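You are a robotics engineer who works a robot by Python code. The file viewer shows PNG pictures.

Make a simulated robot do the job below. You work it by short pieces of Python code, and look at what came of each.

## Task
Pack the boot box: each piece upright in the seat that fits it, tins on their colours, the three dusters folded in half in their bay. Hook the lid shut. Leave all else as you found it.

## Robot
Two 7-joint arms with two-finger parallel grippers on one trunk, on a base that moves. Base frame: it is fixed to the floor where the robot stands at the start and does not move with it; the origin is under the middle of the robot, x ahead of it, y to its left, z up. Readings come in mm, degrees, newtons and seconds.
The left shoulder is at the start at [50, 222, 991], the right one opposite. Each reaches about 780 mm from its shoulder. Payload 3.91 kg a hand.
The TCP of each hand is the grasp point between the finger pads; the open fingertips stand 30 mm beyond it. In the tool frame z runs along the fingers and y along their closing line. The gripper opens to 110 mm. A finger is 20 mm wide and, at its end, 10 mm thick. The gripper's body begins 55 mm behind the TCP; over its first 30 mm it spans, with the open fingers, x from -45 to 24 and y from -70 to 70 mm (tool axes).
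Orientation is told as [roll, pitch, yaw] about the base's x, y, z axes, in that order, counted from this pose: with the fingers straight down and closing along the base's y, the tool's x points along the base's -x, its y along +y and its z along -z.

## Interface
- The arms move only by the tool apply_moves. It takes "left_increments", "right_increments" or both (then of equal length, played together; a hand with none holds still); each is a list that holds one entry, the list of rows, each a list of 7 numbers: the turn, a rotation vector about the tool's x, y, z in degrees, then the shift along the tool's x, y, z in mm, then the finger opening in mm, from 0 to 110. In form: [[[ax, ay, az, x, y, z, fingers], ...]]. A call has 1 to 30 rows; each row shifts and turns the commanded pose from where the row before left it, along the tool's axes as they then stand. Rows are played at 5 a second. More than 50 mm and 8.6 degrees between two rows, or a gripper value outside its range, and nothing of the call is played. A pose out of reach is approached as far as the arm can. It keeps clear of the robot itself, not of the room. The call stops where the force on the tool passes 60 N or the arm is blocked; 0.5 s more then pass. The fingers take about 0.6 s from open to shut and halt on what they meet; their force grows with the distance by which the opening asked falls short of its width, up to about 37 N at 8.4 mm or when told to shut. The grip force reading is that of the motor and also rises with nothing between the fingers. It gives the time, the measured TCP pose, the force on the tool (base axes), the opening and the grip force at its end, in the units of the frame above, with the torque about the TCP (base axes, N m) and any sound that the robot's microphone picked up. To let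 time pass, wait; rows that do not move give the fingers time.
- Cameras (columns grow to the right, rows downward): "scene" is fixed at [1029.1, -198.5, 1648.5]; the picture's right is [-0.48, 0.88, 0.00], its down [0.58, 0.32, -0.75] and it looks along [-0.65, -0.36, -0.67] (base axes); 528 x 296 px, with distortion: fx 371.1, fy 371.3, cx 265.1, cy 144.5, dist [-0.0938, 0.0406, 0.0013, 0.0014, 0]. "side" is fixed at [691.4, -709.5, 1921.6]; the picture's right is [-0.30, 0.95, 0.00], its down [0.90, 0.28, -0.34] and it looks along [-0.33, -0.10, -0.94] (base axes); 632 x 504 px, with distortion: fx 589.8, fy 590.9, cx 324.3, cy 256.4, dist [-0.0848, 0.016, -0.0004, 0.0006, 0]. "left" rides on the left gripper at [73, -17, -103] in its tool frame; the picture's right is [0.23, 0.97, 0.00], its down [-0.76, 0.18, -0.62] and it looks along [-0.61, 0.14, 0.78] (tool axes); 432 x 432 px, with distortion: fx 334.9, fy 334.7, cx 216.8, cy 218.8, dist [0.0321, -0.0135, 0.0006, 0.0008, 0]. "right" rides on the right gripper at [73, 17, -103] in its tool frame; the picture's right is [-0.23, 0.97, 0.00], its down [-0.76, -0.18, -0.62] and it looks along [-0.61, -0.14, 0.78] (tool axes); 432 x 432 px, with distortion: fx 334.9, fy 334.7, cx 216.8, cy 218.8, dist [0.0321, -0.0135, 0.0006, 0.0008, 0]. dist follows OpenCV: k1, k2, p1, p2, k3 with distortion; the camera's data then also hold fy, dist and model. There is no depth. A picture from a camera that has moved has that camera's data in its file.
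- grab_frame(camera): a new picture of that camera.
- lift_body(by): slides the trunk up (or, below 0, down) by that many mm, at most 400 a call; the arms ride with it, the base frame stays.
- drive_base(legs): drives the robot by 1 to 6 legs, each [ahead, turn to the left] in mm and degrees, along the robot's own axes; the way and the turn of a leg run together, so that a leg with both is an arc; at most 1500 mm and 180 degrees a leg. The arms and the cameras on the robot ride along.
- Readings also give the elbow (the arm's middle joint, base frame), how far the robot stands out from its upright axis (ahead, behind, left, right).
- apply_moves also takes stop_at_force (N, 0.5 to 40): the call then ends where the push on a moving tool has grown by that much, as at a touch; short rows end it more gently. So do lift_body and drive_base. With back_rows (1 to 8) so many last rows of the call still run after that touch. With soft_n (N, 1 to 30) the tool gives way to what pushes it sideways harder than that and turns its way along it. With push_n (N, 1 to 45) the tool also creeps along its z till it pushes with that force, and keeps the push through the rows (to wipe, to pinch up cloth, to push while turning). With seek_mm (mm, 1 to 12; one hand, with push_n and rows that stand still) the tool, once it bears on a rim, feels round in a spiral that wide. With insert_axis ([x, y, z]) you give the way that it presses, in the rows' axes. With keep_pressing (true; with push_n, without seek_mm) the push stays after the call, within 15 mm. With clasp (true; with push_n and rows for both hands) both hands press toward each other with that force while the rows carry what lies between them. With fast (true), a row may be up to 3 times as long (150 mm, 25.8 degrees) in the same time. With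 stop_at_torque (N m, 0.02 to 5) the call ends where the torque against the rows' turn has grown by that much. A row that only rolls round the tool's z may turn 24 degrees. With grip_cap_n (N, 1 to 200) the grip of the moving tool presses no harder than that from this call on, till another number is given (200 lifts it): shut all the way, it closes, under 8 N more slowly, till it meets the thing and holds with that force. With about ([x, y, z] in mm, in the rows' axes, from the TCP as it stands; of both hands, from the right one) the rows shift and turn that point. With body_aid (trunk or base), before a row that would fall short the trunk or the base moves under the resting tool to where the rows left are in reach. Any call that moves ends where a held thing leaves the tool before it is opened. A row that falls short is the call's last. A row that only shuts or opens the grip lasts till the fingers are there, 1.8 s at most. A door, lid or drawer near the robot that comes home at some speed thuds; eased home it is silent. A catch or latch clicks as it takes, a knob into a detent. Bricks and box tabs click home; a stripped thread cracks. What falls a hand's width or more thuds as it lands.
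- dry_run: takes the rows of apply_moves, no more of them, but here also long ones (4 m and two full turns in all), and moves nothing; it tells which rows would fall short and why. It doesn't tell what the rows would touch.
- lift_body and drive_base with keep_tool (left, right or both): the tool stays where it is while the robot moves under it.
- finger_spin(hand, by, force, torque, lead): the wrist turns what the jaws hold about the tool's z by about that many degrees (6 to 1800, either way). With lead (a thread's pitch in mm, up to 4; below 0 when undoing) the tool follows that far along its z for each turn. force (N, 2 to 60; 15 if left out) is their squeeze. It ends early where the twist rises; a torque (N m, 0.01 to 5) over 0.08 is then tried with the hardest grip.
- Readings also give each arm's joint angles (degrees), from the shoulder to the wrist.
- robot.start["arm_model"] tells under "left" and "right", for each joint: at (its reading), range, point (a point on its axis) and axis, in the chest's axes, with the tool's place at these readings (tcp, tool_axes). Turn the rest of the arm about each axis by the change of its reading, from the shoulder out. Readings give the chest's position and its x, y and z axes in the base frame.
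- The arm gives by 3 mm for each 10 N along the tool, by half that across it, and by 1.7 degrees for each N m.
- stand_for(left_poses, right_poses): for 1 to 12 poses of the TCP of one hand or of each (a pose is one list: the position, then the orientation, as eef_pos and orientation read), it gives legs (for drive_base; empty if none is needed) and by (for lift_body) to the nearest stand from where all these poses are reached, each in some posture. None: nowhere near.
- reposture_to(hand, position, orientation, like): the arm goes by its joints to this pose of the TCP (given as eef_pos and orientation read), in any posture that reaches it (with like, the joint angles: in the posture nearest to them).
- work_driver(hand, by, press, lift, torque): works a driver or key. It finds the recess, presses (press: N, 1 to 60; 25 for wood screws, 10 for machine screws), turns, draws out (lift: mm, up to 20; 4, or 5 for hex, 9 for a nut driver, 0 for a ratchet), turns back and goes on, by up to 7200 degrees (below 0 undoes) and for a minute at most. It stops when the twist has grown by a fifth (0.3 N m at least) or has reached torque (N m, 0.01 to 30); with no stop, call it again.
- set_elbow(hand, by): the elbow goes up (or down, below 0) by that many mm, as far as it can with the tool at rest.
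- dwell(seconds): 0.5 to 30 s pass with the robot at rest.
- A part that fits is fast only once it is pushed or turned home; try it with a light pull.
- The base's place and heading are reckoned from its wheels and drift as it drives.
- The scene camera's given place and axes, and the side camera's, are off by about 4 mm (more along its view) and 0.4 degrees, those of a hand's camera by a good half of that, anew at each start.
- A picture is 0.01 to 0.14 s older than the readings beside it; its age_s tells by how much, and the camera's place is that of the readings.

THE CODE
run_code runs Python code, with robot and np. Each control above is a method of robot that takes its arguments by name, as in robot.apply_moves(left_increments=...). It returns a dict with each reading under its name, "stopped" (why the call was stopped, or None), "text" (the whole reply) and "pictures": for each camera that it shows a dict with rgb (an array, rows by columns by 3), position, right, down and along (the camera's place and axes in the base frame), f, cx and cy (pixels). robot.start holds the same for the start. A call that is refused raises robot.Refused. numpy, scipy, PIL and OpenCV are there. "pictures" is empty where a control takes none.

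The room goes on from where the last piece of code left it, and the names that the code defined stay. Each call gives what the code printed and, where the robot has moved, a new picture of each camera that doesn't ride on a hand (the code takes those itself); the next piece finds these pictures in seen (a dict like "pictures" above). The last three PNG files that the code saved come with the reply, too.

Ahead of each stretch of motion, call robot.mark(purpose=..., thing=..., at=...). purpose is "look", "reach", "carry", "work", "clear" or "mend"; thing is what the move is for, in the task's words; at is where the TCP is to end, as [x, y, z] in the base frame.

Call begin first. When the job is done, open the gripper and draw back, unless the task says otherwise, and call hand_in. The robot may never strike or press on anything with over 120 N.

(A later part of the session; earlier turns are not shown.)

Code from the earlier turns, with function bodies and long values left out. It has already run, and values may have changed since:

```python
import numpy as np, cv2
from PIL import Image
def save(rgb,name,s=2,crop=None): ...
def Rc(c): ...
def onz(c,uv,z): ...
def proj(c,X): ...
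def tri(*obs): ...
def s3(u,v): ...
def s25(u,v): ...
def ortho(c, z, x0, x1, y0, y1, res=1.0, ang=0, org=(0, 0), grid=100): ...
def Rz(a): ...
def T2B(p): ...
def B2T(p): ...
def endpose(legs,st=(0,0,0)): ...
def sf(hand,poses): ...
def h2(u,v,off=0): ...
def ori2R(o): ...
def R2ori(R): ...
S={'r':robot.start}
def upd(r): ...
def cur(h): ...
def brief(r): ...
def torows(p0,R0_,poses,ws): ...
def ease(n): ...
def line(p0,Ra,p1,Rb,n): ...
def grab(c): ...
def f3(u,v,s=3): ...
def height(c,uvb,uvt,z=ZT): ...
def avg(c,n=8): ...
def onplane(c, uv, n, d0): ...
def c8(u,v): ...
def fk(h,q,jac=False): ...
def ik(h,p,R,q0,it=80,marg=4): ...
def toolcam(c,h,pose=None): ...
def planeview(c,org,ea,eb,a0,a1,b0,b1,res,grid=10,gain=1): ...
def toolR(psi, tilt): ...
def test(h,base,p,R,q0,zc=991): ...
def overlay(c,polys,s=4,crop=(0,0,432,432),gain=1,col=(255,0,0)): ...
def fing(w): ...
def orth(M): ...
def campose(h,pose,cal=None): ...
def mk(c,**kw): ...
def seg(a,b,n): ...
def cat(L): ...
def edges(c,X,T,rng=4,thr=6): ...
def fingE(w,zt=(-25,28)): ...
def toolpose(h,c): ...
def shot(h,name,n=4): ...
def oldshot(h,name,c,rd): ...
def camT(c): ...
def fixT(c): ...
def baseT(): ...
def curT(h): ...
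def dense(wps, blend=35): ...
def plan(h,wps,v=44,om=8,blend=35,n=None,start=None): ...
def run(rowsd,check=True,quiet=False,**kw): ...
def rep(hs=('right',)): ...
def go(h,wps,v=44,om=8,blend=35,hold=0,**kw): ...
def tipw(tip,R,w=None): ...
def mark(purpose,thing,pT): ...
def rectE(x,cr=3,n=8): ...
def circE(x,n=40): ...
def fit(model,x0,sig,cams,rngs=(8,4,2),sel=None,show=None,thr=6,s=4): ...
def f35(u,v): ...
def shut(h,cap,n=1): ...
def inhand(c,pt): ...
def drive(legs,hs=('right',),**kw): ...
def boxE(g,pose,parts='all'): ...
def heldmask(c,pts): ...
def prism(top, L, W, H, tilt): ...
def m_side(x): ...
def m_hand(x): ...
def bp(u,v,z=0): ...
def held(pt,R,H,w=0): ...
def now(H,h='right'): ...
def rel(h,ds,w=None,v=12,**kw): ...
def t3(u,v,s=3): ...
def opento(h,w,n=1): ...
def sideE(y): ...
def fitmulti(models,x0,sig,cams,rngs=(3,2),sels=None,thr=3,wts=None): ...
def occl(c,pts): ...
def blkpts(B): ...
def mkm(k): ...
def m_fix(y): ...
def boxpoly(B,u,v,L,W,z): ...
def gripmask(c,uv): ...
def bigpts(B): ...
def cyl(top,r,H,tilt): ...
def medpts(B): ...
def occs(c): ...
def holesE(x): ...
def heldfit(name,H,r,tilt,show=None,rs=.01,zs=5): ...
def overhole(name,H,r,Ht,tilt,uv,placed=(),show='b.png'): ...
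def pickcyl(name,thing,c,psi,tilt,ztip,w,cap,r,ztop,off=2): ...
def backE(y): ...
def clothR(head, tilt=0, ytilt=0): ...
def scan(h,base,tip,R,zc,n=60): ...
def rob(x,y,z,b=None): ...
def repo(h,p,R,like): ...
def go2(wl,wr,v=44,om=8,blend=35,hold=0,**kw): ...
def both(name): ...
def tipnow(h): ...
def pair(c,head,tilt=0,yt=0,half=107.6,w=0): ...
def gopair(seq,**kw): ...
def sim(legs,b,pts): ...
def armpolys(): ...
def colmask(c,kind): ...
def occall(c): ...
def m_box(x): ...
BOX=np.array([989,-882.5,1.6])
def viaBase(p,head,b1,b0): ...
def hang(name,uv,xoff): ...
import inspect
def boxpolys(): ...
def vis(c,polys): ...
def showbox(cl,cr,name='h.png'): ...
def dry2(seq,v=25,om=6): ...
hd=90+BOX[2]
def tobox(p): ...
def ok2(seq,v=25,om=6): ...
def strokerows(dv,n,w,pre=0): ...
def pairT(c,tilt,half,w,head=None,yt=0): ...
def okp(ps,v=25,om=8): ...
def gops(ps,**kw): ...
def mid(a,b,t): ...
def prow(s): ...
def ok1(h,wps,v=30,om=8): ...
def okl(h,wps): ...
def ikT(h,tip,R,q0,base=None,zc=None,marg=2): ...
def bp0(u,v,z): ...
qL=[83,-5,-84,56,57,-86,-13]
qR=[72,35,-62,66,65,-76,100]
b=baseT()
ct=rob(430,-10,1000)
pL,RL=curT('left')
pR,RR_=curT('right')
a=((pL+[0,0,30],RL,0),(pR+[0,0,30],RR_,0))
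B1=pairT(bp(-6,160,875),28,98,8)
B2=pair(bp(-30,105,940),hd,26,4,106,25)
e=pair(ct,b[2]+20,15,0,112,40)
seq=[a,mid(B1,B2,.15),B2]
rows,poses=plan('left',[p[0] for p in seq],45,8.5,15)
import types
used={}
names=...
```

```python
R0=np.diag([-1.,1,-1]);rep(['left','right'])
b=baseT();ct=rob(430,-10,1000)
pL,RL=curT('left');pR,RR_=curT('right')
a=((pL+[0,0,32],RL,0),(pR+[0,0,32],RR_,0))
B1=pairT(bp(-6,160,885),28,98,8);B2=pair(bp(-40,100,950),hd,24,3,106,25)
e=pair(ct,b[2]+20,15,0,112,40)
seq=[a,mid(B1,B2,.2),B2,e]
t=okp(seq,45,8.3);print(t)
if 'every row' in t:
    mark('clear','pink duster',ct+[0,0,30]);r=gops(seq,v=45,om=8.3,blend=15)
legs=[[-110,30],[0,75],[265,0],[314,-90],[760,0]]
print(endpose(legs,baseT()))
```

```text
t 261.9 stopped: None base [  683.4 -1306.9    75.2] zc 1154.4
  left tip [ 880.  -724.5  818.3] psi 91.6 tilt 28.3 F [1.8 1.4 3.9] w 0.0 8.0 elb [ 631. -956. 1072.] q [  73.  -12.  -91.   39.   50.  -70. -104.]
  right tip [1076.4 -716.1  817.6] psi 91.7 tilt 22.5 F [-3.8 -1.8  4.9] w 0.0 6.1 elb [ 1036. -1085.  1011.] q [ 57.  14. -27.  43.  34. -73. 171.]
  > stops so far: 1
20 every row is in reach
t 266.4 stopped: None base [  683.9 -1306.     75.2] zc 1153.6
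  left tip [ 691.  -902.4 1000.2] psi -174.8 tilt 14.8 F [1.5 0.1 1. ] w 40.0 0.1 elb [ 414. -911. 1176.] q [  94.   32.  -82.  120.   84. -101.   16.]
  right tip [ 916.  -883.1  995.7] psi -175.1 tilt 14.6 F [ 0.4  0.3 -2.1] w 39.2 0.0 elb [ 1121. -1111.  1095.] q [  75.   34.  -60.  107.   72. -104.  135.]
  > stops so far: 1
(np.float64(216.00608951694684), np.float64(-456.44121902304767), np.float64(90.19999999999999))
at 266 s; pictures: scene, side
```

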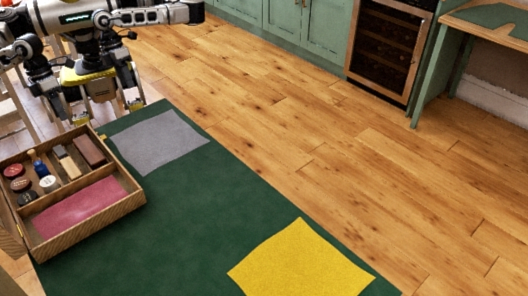

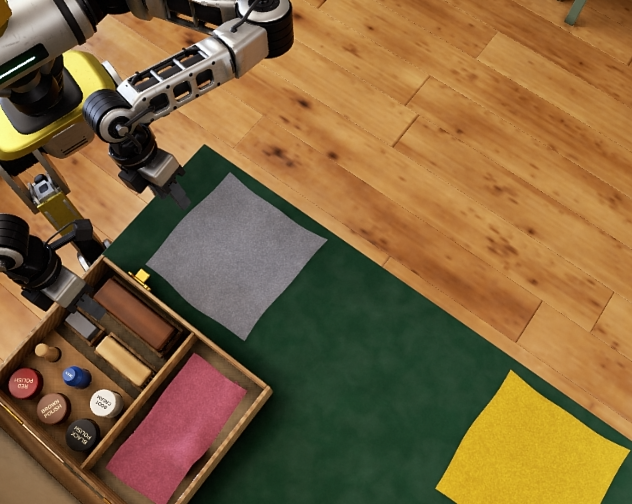

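```python
b=baseT()
def torob(p,b=None):
    b=baseT() if b is None else b
    return (Rz(-b[2])@(np.array(p,float)-[b[0],b[1],0]))
er=torob(B2T(S['r']['right_elbow']))[:2];el=torob(B2T(S['r']['left_elbow']))[:2];print(er,el)
for legs in ([[-110,30],[0,75],[265,0],[314,-90],[760,0]],[[-110,0],[0,105],[250,0],[314,-90],[760,0]],[[-110,10],[0,95],[250,0],[314,-90],[780,0]]):
    P,e_=sim(legs,b,[er,el,(0,0)])
    print(np.round(e_),'elbow-lid',np.linalg.norm(P[:,0]-[1177,-1001],axis=1).min().round(),'min v',P[:,:2,1].min().round(),'centre-corner',np.linalg.norm(P[:,2]-[506,-1045],axis=1).min().round())
print(S['r']['text'][-700:])
```

```text
[ 300.3 -372.9] [312.8 361.3]
[ 216. -456.   90.] elbow-lid 120.0 min v -1778.0 centre-corner 290.0
[ 203. -454.   90.] elbow-lid 123.0 min v -1776.0 centre-corner 303.0
[ 212. -436.   90.] elbow-lid 123.0 min v -1777.0 centre-corner 293.0

right_eef_pos: [570.6, -1143.5, 1024.7]
right_orientation: [14.6, -0.3, -14.4]
right_force: [0.5, 0.1, -2.1]
right_wrist_torque: [0.28, 0.06, 0.12]
right_width: 39.2
right_gripper_force: 0.0
right_joint angles: [74.6, 33.7, -60.2, 107.1, 71.8, -103.9, 135.1]
right_elbow: [691.0, -1419.0, 1095.0]
left joints allow a turn about the tool's z of: [180.0, -150.0]
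right joints allow a turn about the tool's z of: [40.0, -310.0]
trunk travel left (down, up): [-396.0, 86.0]
robot x, y, heading: [215.2, -1461.1, 55.9]
stands out: [510.0, 290.0, 420.0, 440.0]
chest position: [213.8, -1458.6, 1153.6]
chest axes: [[0.5615, 0.8275, -0.0001], [-0.8275, 0.5615, -0.0001], [0.0, 0.0001, 1.0]]
stops so far: 1
at 266 s; pictures: none, as the robot has not moved
```

```python
legs=[[-110,10],[0,95],[275,0],[314,-90],[760,0]]
e_=endpose(legs,baseT());print(np.round(e_))
mark('reach','yellow duster',rob(430,-120,1030,e_))
r=drive(legs,('left','right'))
cl,cr=both('front2')
```

```text
[ 187. -456.   90.]
t 280.7 stopped: None base [ 143.8 -488.2   91.9] zc 1153.7
  left tip [  32.7  -99.8 1000.4] psi -157.9 tilt 14.7 F [0.8 3.  0.6] w 40.0 0.0 elb [-230. -188. 1176.] q [  94.   32.  -82.  120.   84. -101.   16.]
  right tip [242.  -16.1 995.5] psi -158.1 tilt 14.6 F [ 0.1 -1.5 -1.2] w 39.2 0.1 elb [ 505. -174. 1094.] q [  74.   34.  -60.  107.   72. -104.  135.]
  > stops so far: 1
  > cut short: leg 4
at 281 s; pictures: scene, side, h.png
```

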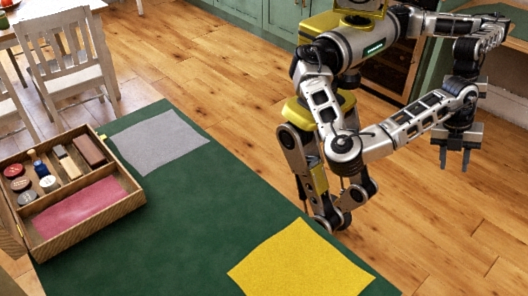

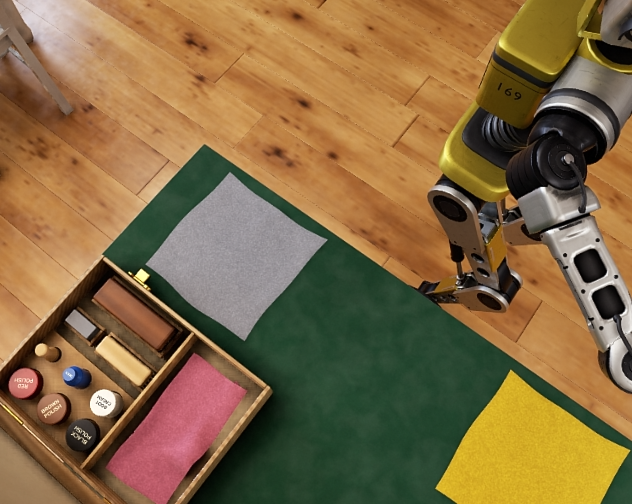

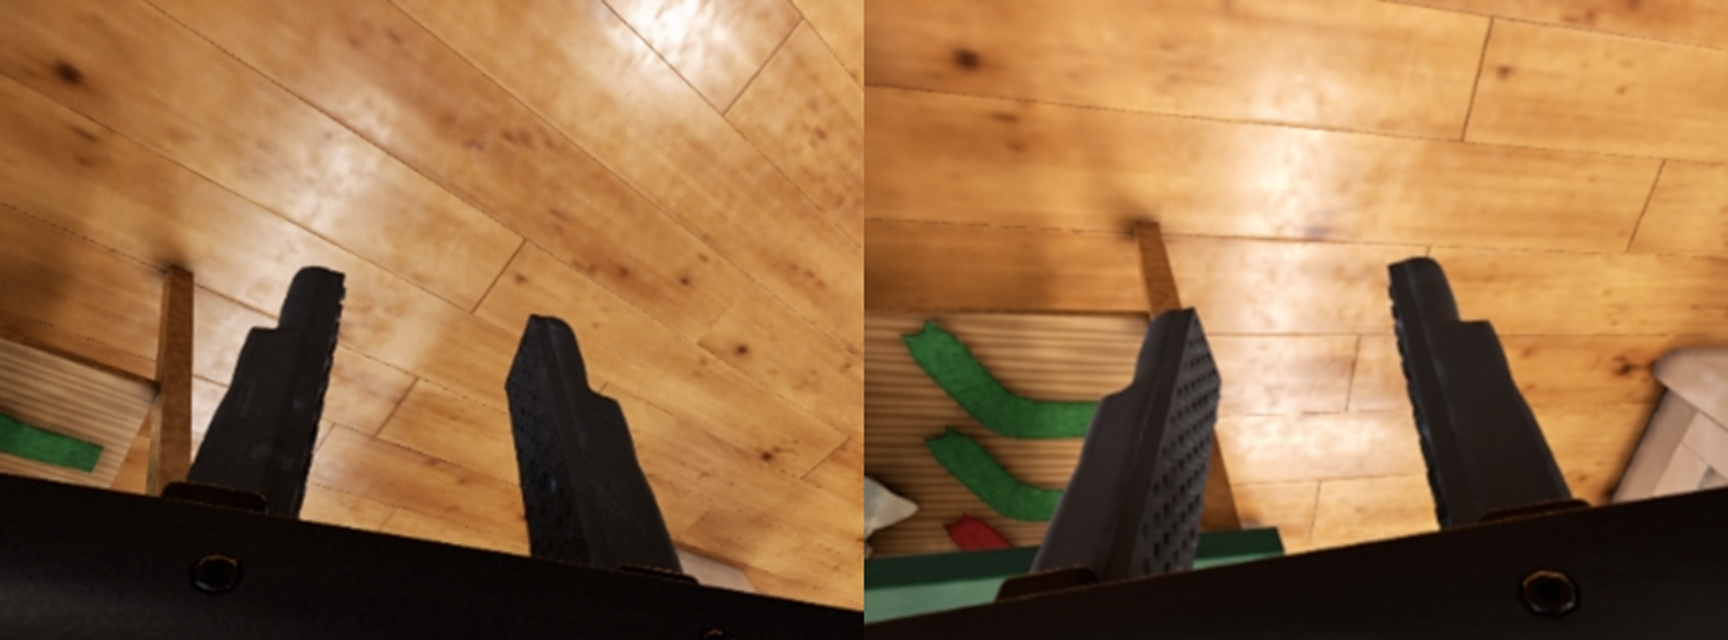

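```python
sc=fixT(avg('scene',4));si=fixT(avg('side',4))
print('corner',onz(cr,(207,264.5),799),onz(cr,(2,280),799))
p,R=curT('right');tips=[p+30*R[:,2]+s*25*R[:,1] for s in(-1,1)]
print(proj(sc,tips),proj(sc,[B2T(S['r']['right_elbow'])]),proj(si,[B2T(S['r']['right_elbow'])]))
save(sc['rgb'],'scene.png',8,(400,110,500,190))
save(cr['rgb'],'a.png',3,(0,220,260,330))
```

```text
corner [474.9  56.1 799. ] [ 479.3 -180.5  799. ]
[[442.6 163. ]
 [463.7 165.3]] [[345.4 151.3]] [[632.4 357.7]]
at 281 s; pictures: scene.png, a.png
```

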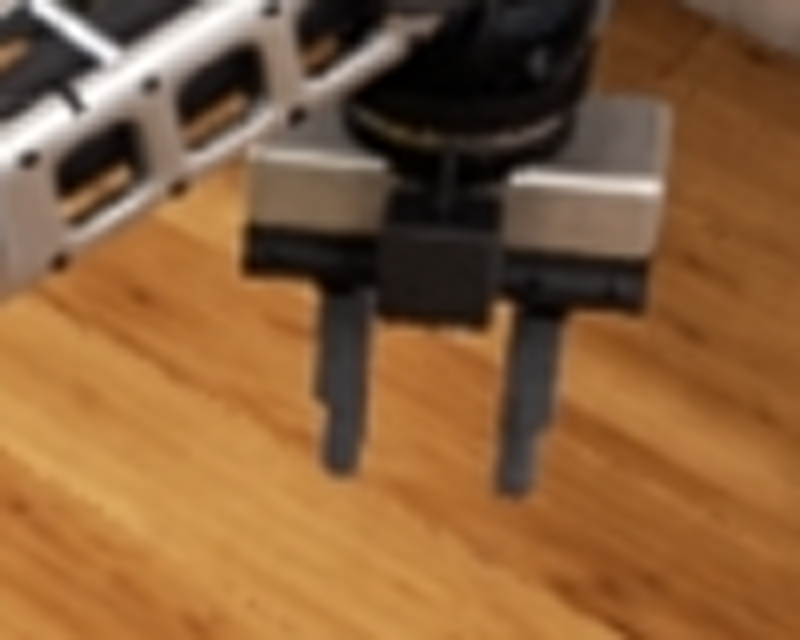

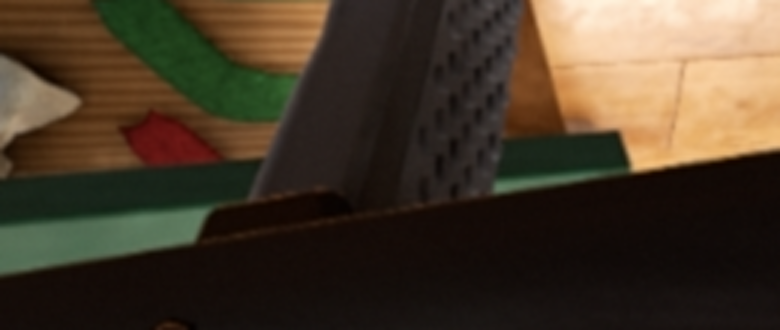

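```python
A=onz(cr,(210,277),799);B_=onz(cr,(1,294.5),799);print(A,B_,np.degrees(np.arctan2(*(A-B_)[[1,0]]))-90)
print([onz(sc,uv,t[2]+1)-t for uv,t in zip([(442.2,168.3),(463.9,170.8)],tips)])
```

```text
[497.9  63.4 799. ] [ 501.4 -185.2  799. ] 0.8108205217660043
[array([19.7,  9.3,  1. ]), array([19.5,  9.6,  1. ])]
at 281 s; pictures: none, as the robot has not moved
```

```python
legs=[[172,-56]];e_=endpose(legs,baseT());print(np.round(e_))
mark('reach','yellow duster',rob(430,-120,1030,e_))
r=drive(legs,('left','right'))
cl,cr=both('front3')
```

```text
[ 217. -340.   36.]
t 283.9 stopped: None base [ 217.6 -340.7   33.9] zc 1153.7
  left tip [ 488.6  -40.5 1000.4] psi 144.0 tilt 14.8 F [ 1.3 -0.3  0.6] w 40.0 0.0 elb [ 274.  134. 1176.] q [  94.   32.  -82.  120.   84. -101.   16.]
  right tip [ 670.4 -174.3  994.9] psi 143.8 tilt 14.6 F [-0.9 -1.  -2.1] w 39.2 0.0 elb [ 675. -481. 1094.] q [  74.   34.  -60.  107.   72. -104.  135.]
  > stops so far: 1
at 284 s; pictures: scene, side, h.png
```

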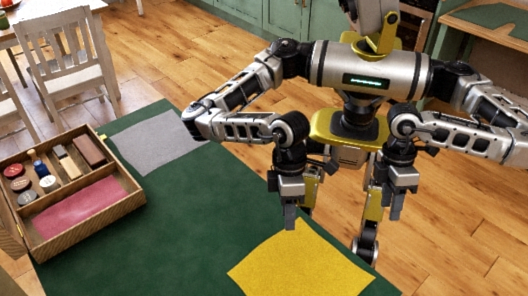

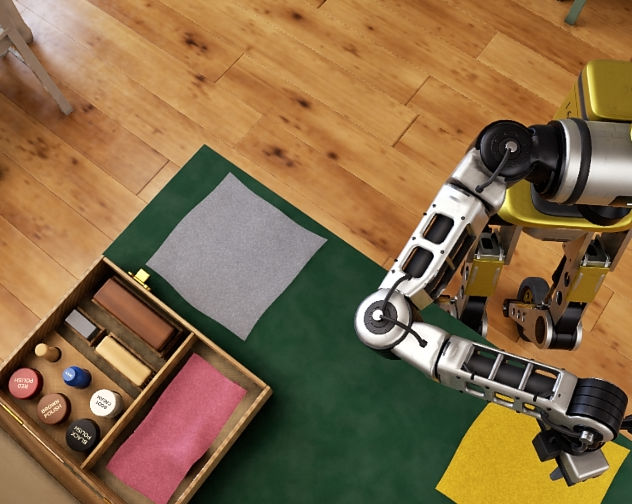

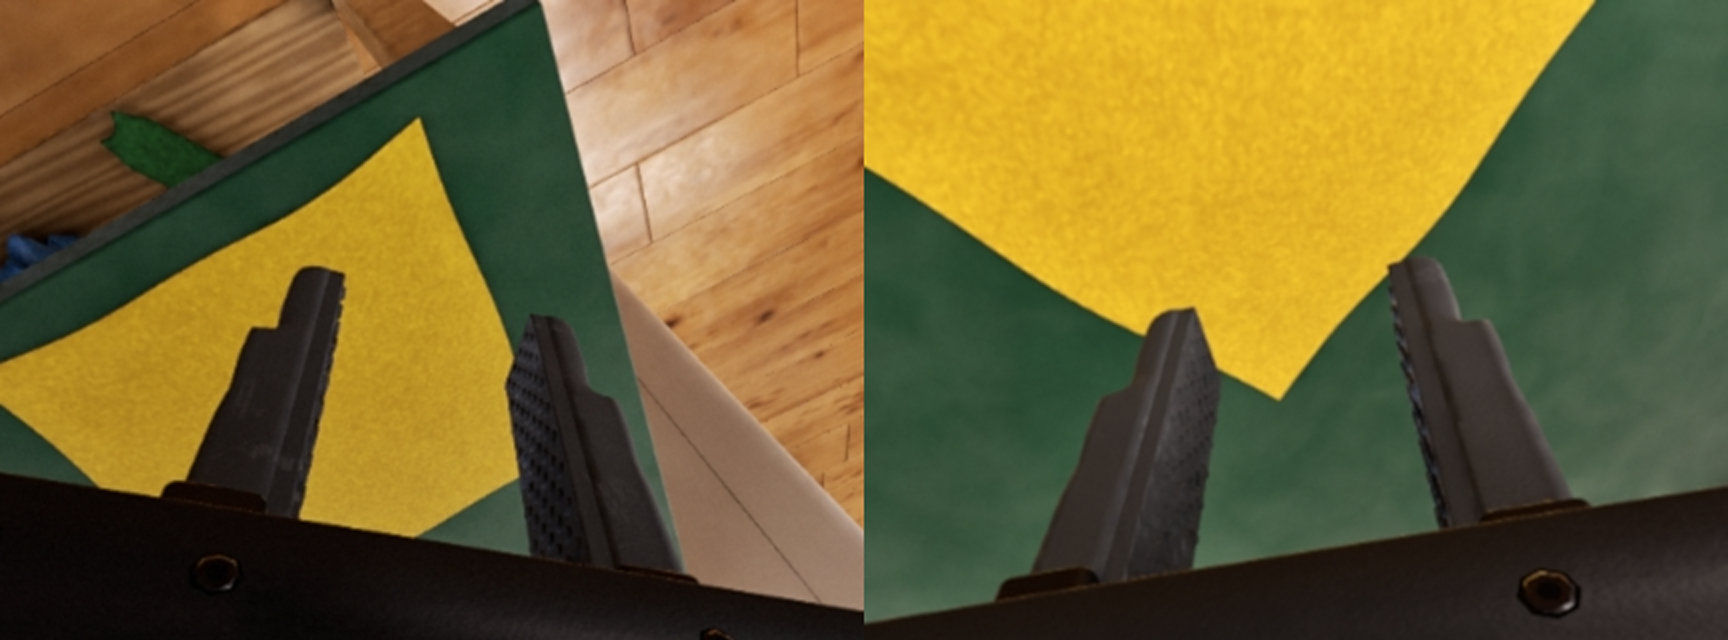

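```python
c1=onz(cl,(209.3,58.5),801);c2=onz(cr,(208.3,200),801);print(c1,c2,np.linalg.norm(c2-c1),np.degrees(np.arctan2(*(c2-c1)[[1,0]])))
t1=onz(cl,(1,151),799);t2=onz(cl,(268,1.5),799);print(t1,t2)
Image.fromarray(np.hstack([ortho(c,801,470,850,-300,80,.6,grid=50) for c in(cl,cr)])).save('a.png')
```

```text
[519.5  -4.  801. ] [ 791.  -255.3  801. ] 369.9597795860006 -42.78095115935411
[ 505.4 -218.8  799. ] [501.4  61.8 799. ]
at 284 s; pictures: a.png
```

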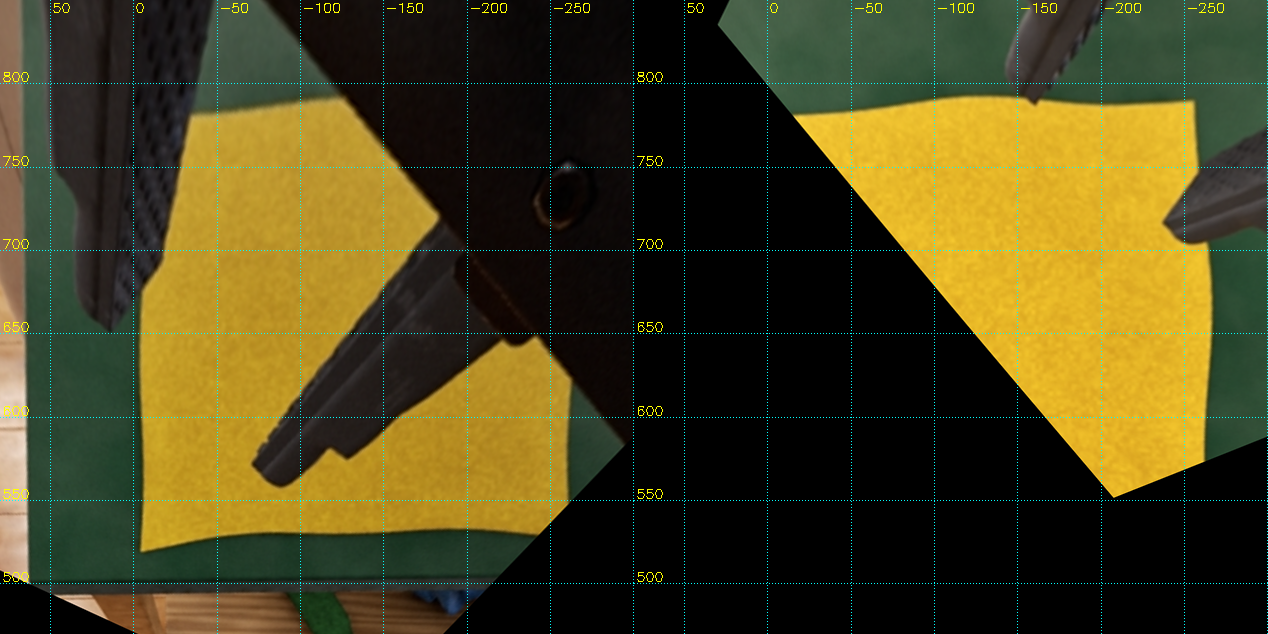

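```python
BOX_END=list(BOX);BOX=[997,-896,0.7]
Rp=clothR(90.7,0,8)
wps=[tipw([800,-450,985],clothR(75,5,4),40),tipw(bp(-80,205,900),Rp,40)]
print(ok1('right',wps+[tipw(bp(-70,200,808),Rp,40)],v=45))
print(ikT('right',bp(-60,195,808),Rp,qR))
mark('mend','pink duster',bp(-84,200,845))
r=go('right',wps,v=45,om=8,blend=80)
cr=camT(shot('right','pinkf1'));Image.fromarray(overlay(cr,vis(cr,boxpolys()),3,(0,0,432,320),col=(0,255,255))).save('h.png')
```

```text
19 every row is in reach
(array([ 55.,  68., -61.,  32.,  87., -70.,  -6.]), np.float64(0.2), np.float64(0.0), array([ 625., -659., 1089.]))
t 287.8 stopped: None base [ 217.6 -340.6   33.9] zc 1153.6
  right tip [ 914.5 -692.2  899.5] psi -179.5 tilt 7.9 F [-0.2 -0.5 -3.8] w 39.2 0.1 elb [ 596. -704. 1128.] q [ 57.  81. -56.  54.  84. -80.   6.]
  > stops so far: 1
at 288 s; pictures: scene, side, h.png
```

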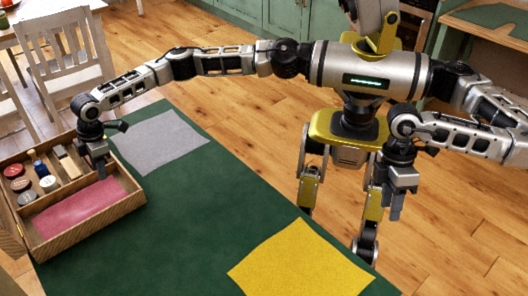

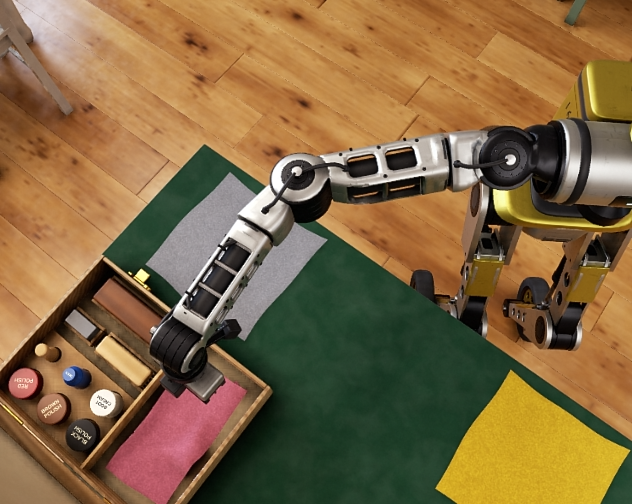

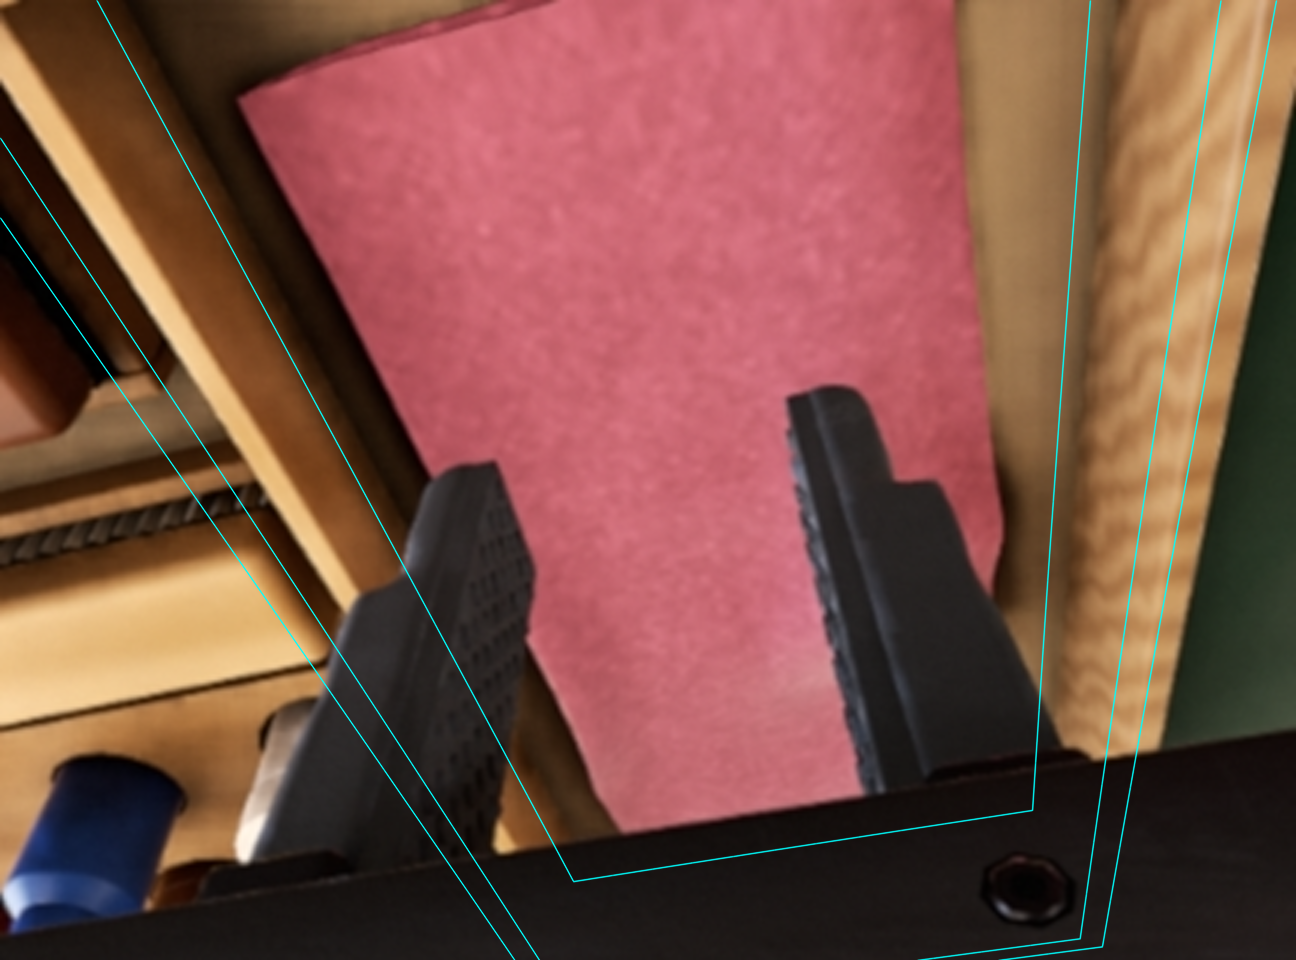

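```python
for nm,uv,z in [('fold corner',(238,99),814),('fold',(425,465),814),('fold',(620,830),814),('hem',(955,5),812),('hem',(985,400),812),('edge',(550,3),816),('wallfoot',(1115,30),809),('wallfoot',(1068,620),809),('divfoot',(125,20),809),('divfoot',(385,470),809)]:
    print(nm,tobox(onz(cr,np.array(uv)/3,z)))
```

```text
fold corner [-120.6  140.5  814. ]
fold [-38.9 142.7 814. ]
fold [119.7 150.2 814. ]
hem [-104.4  267.7  812. ]
hem [-22.3 273.8 812. ]
edge [-122.2  199.5  816. ]
wallfoot [-92.5 296.7 809. ]
wallfoot [ 60.  298.5 809. ]
divfoot [-135.3  126.   809. ]
divfoot [-36.9 130.9 809. ]
at 288 s; pictures: none, as the robot has not moved
```

```python
Rp=clothR(91.5,0,6)
r=go('right',[tipw(bp(-76,203,819),Rp,40)],v=20,om=5,quiet=True)
rows=[[0]*6+[40]]*5+[[0]*6+[w] for w in(30,20,10,0,0)]
r=run({'right':rows},check=False,push_n=6,grip_cap_n=200)
cr=camT(shot('right','pinkf2'));save(cr['rgb'],'h.png',3,(0,0,432,320))
si=fixT(avg('side',4));Image.fromarray(ortho(si,812,800,1180,-800,-570,.4,grid=50)).save('side.png')
```

```text
t 296.8 stopped: None base [ 217.  -340.2   33.9] zc 1154.1
  right tip [ 919.9 -692.6  814.5] psi -178.4 tilt 6.3 F [-0.6 -0.4  6. ] w 2.2 11.4 elb [ 616. -675. 1096.] q [ 53.  72. -61.  41.  89. -71.  -2.]
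  > stops so far: 1
at 297 s; pictures: scene, side, h.png, side.png
```

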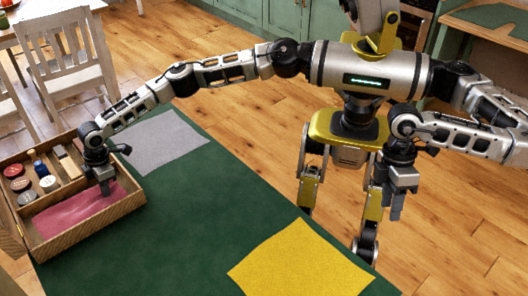

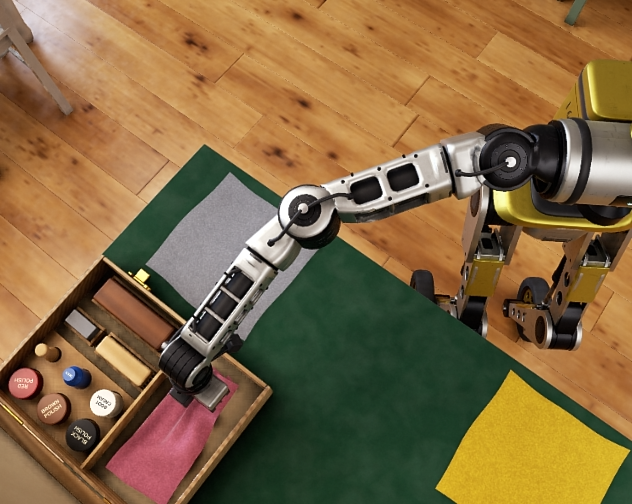

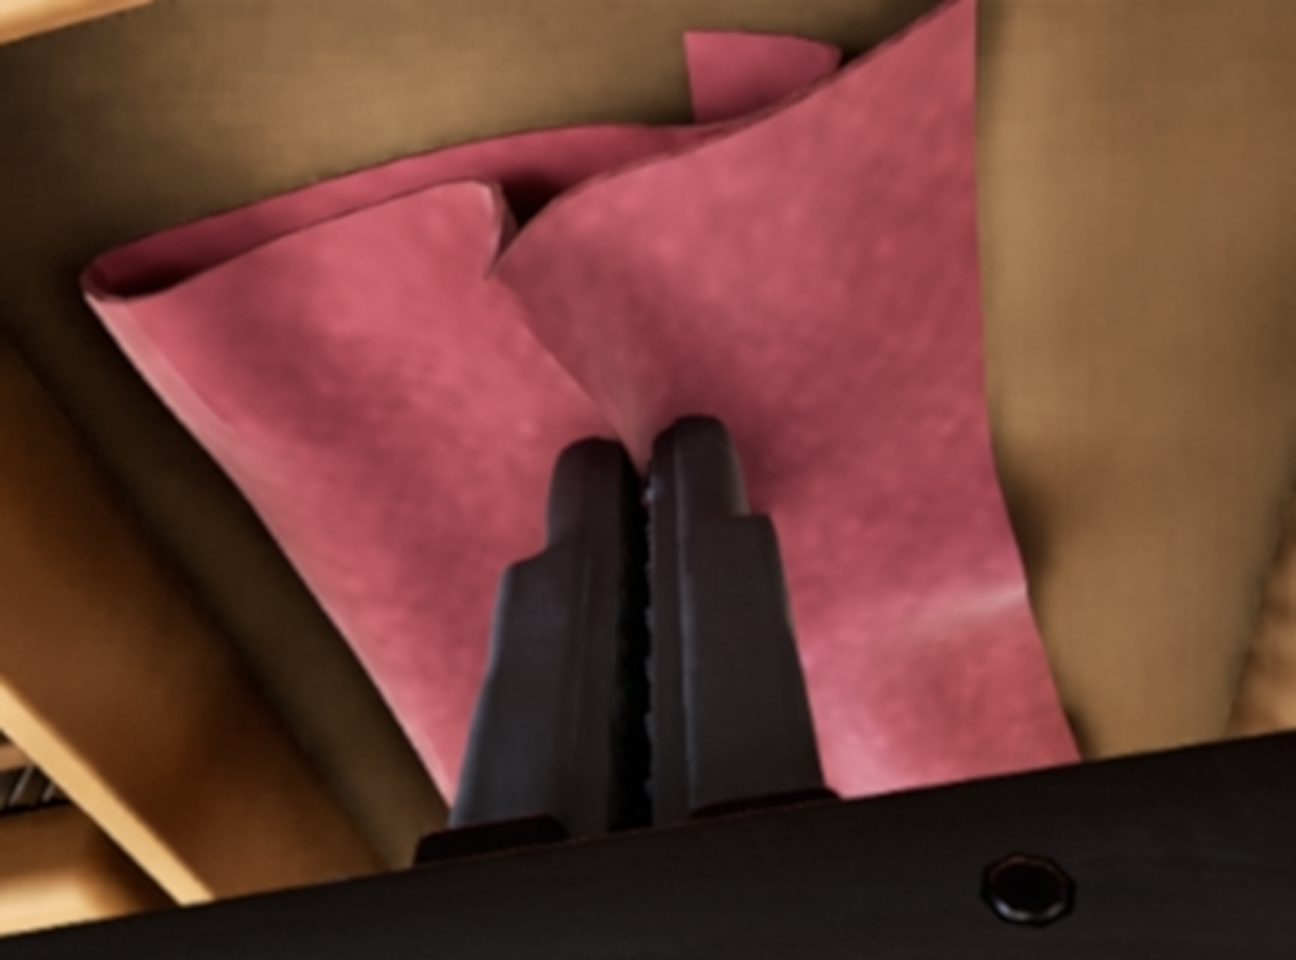

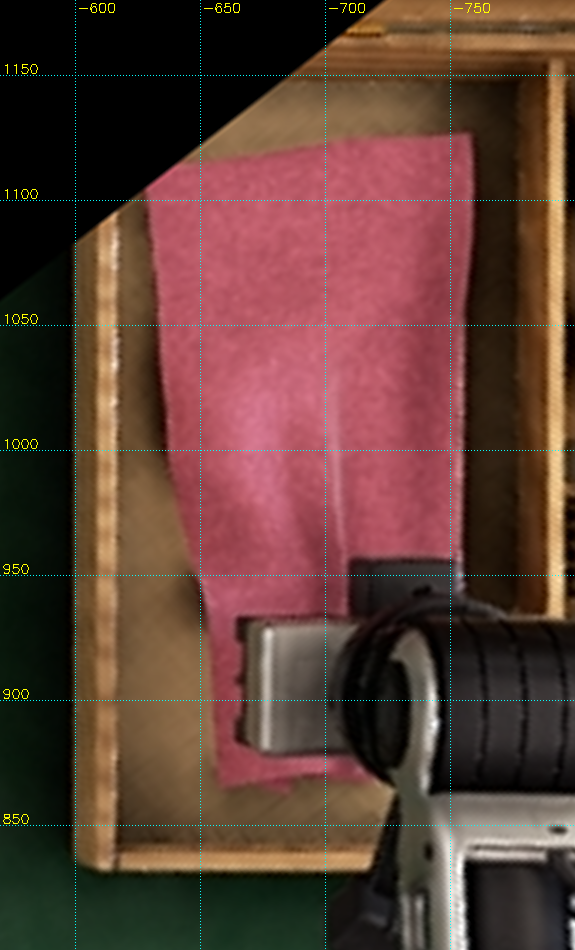

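```python
mark('mend','pink duster',bp(-80,203,895))
r=rel('right',[[0,0,52]],w=0,v=12)
cr=camT(shot('right','pinkf3'));save(cr['rgb'],'h.png',3,(0,0,432,320))
si=fixT(avg('side',4));sc=fixT(avg('scene',4));save(sc['rgb'],'scene.png',6,(0,140,170,270))
```

```text
t 298.6 stopped: None base [ 217.7 -340.6   33.9] zc 1154.1
  right tip [ 919.7 -693.1  862.2] psi -178.2 tilt 6.1 F [ 0.5  0.2 -2.7] w 2.2 11.4 elb [ 609. -687. 1114.] q [ 57.  76. -60.  46.  85. -78.   1.]
  > stops so far: 1
at 299 s; pictures: scene, side, h.png, scene.png
```

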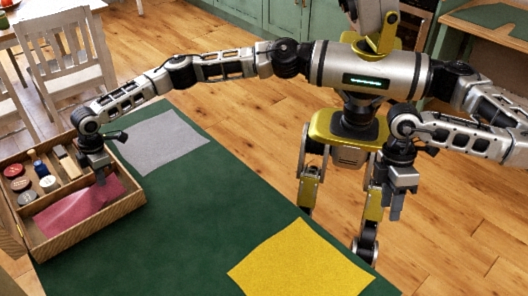

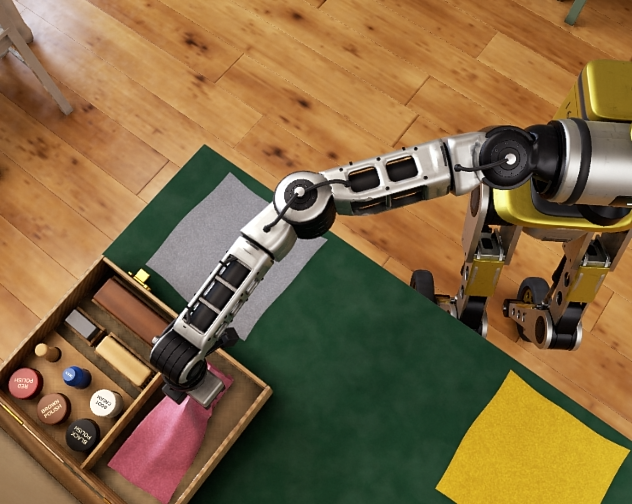

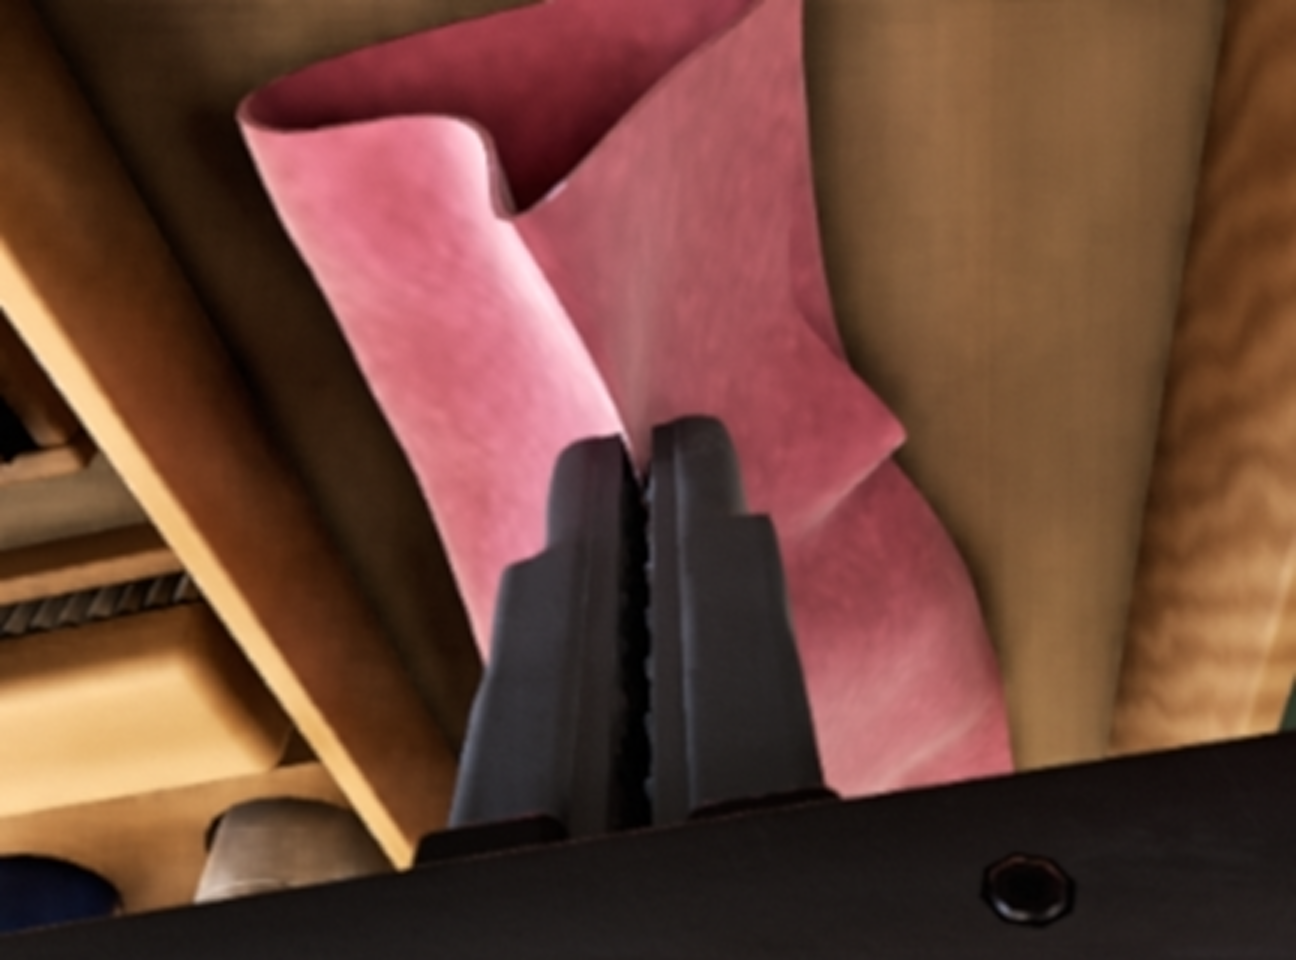

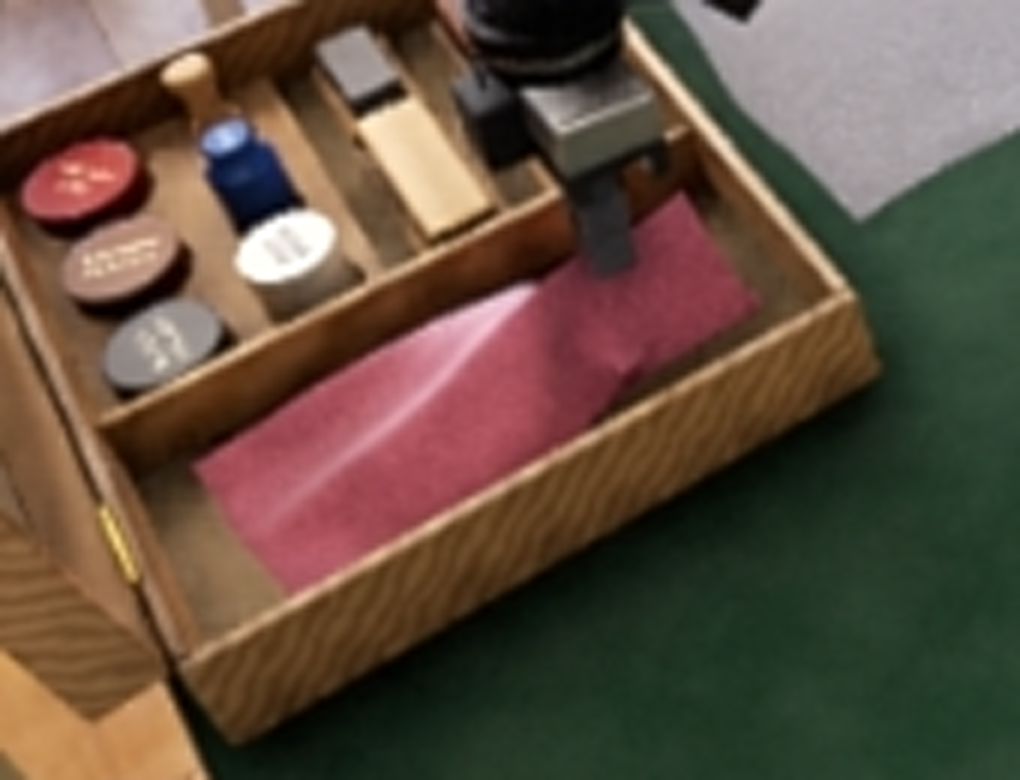

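```python
rep(['right'])
si=fixT(avg('side',10));sc=fixT(avg('scene',10))
Image.fromarray(ortho(si,812,820,1140,-790,-600,.3,grid=50)).save('side.png')
save(np.clip(255*(sc['rgb']/255.)**.75,0,255).astype('u1'),'scene.png',14,(85,165,145,215))
for nm,uv,z in [('hem',(800,5),812),('hem',(830,320),812),('hem',(960,560),812),('hem',(1012,765),812),('botedge',(550,2),815)]:
    print(nm,tobox(onz(cr,np.array(uv)/3,z)))
```

```text
t 298.6 stopped: None base [ 217.7 -340.6   33.9] zc 1154.1
  right tip [ 919.7 -693.1  862.2] psi -178.2 tilt 6.1 F [ 0.5  0.2 -2.7] w 2.2 11.4 elb [ 609. -687. 1114.] q [ 57.  76. -60.  46.  85. -78.   1.]
  > stops so far: 1
hem [-117.5  235.6  812. ]
hem [-69.1 236.  812. ]
hem [ -8.5 258.9 812. ]
hem [ 64.9 272.6 812. ]
botedge [-125.9  201.   815. ]
at 299 s; pictures: side.png, scene.png
```

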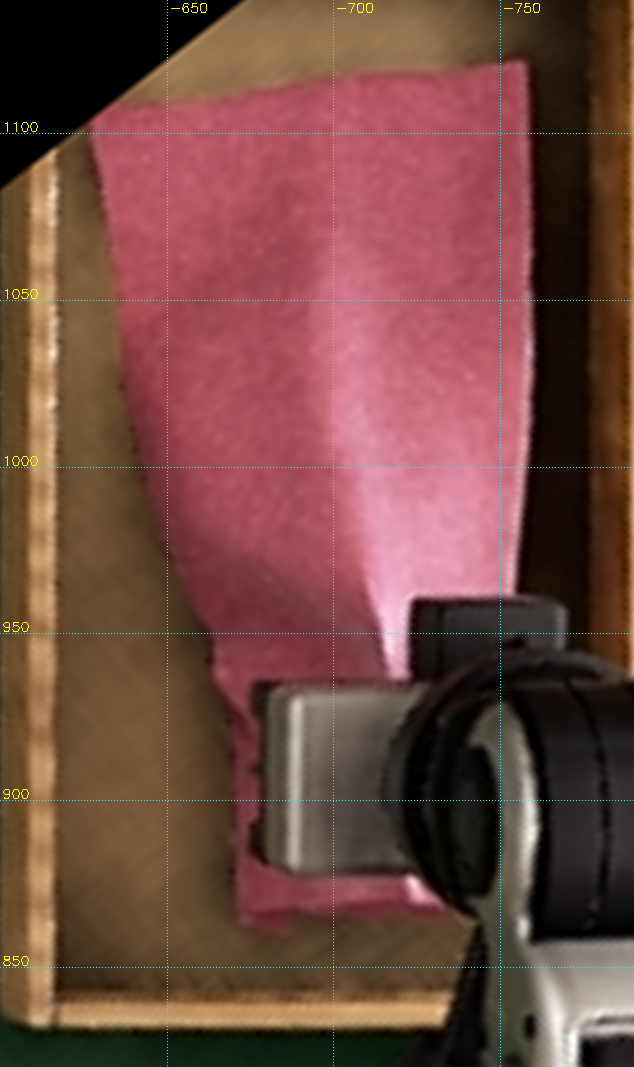

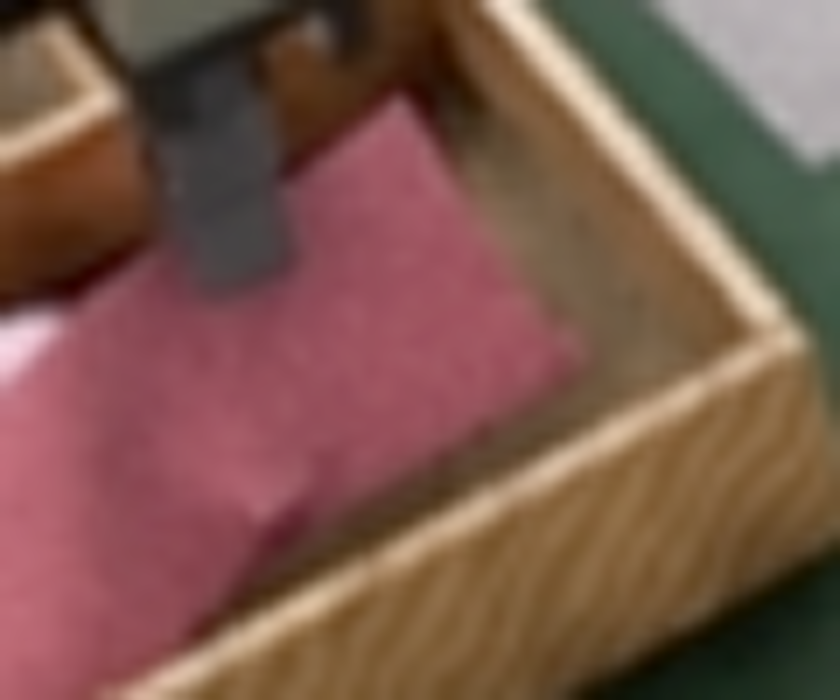

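```python
mark('mend','pink duster',bp(-80,203,845))
Rp=clothR(91.5,0,6)
r=go('right',[tipw(bp(-76,197,840),Rp,0),tipw(bp(-76,192,819),Rp,0)],v=12,om=5,blend=8,quiet=True)
p,R=curT('right');d=R.T@(Rz(BOX[2])@[0,2.6,0])
rows=[[0]*6+[0]]*4+[[0,0,0,*map(float,d),w] for w in(8,16,24,32,40)]+[[0]*6+[40]]
r=run({'right':rows},check=False,push_n=5)
cr=camT(shot('right','pinkf4'));save(cr['rgb'],'h.png',3,(0,0,432,320))
si=fixT(avg('side',4));Image.fromarray(ortho(si,812,800,1180,-800,-570,.4,grid=50)).save('side.png')
```

```text
t 302.5 stopped: None base [ 217.1 -340.5   33.9] zc 1154.1
  right tip [ 919.1 -693.4  814.2] psi -178.5 tilt 6.2 F [-1.  -3.6  3.8] w 40.0 0.0 elb [ 614. -676. 1095.] q [ 52.  72. -60.  41.  87. -71.  -1.]
  > stops so far: 1
at 303 s; pictures: scene, side, h.png, side.png
```

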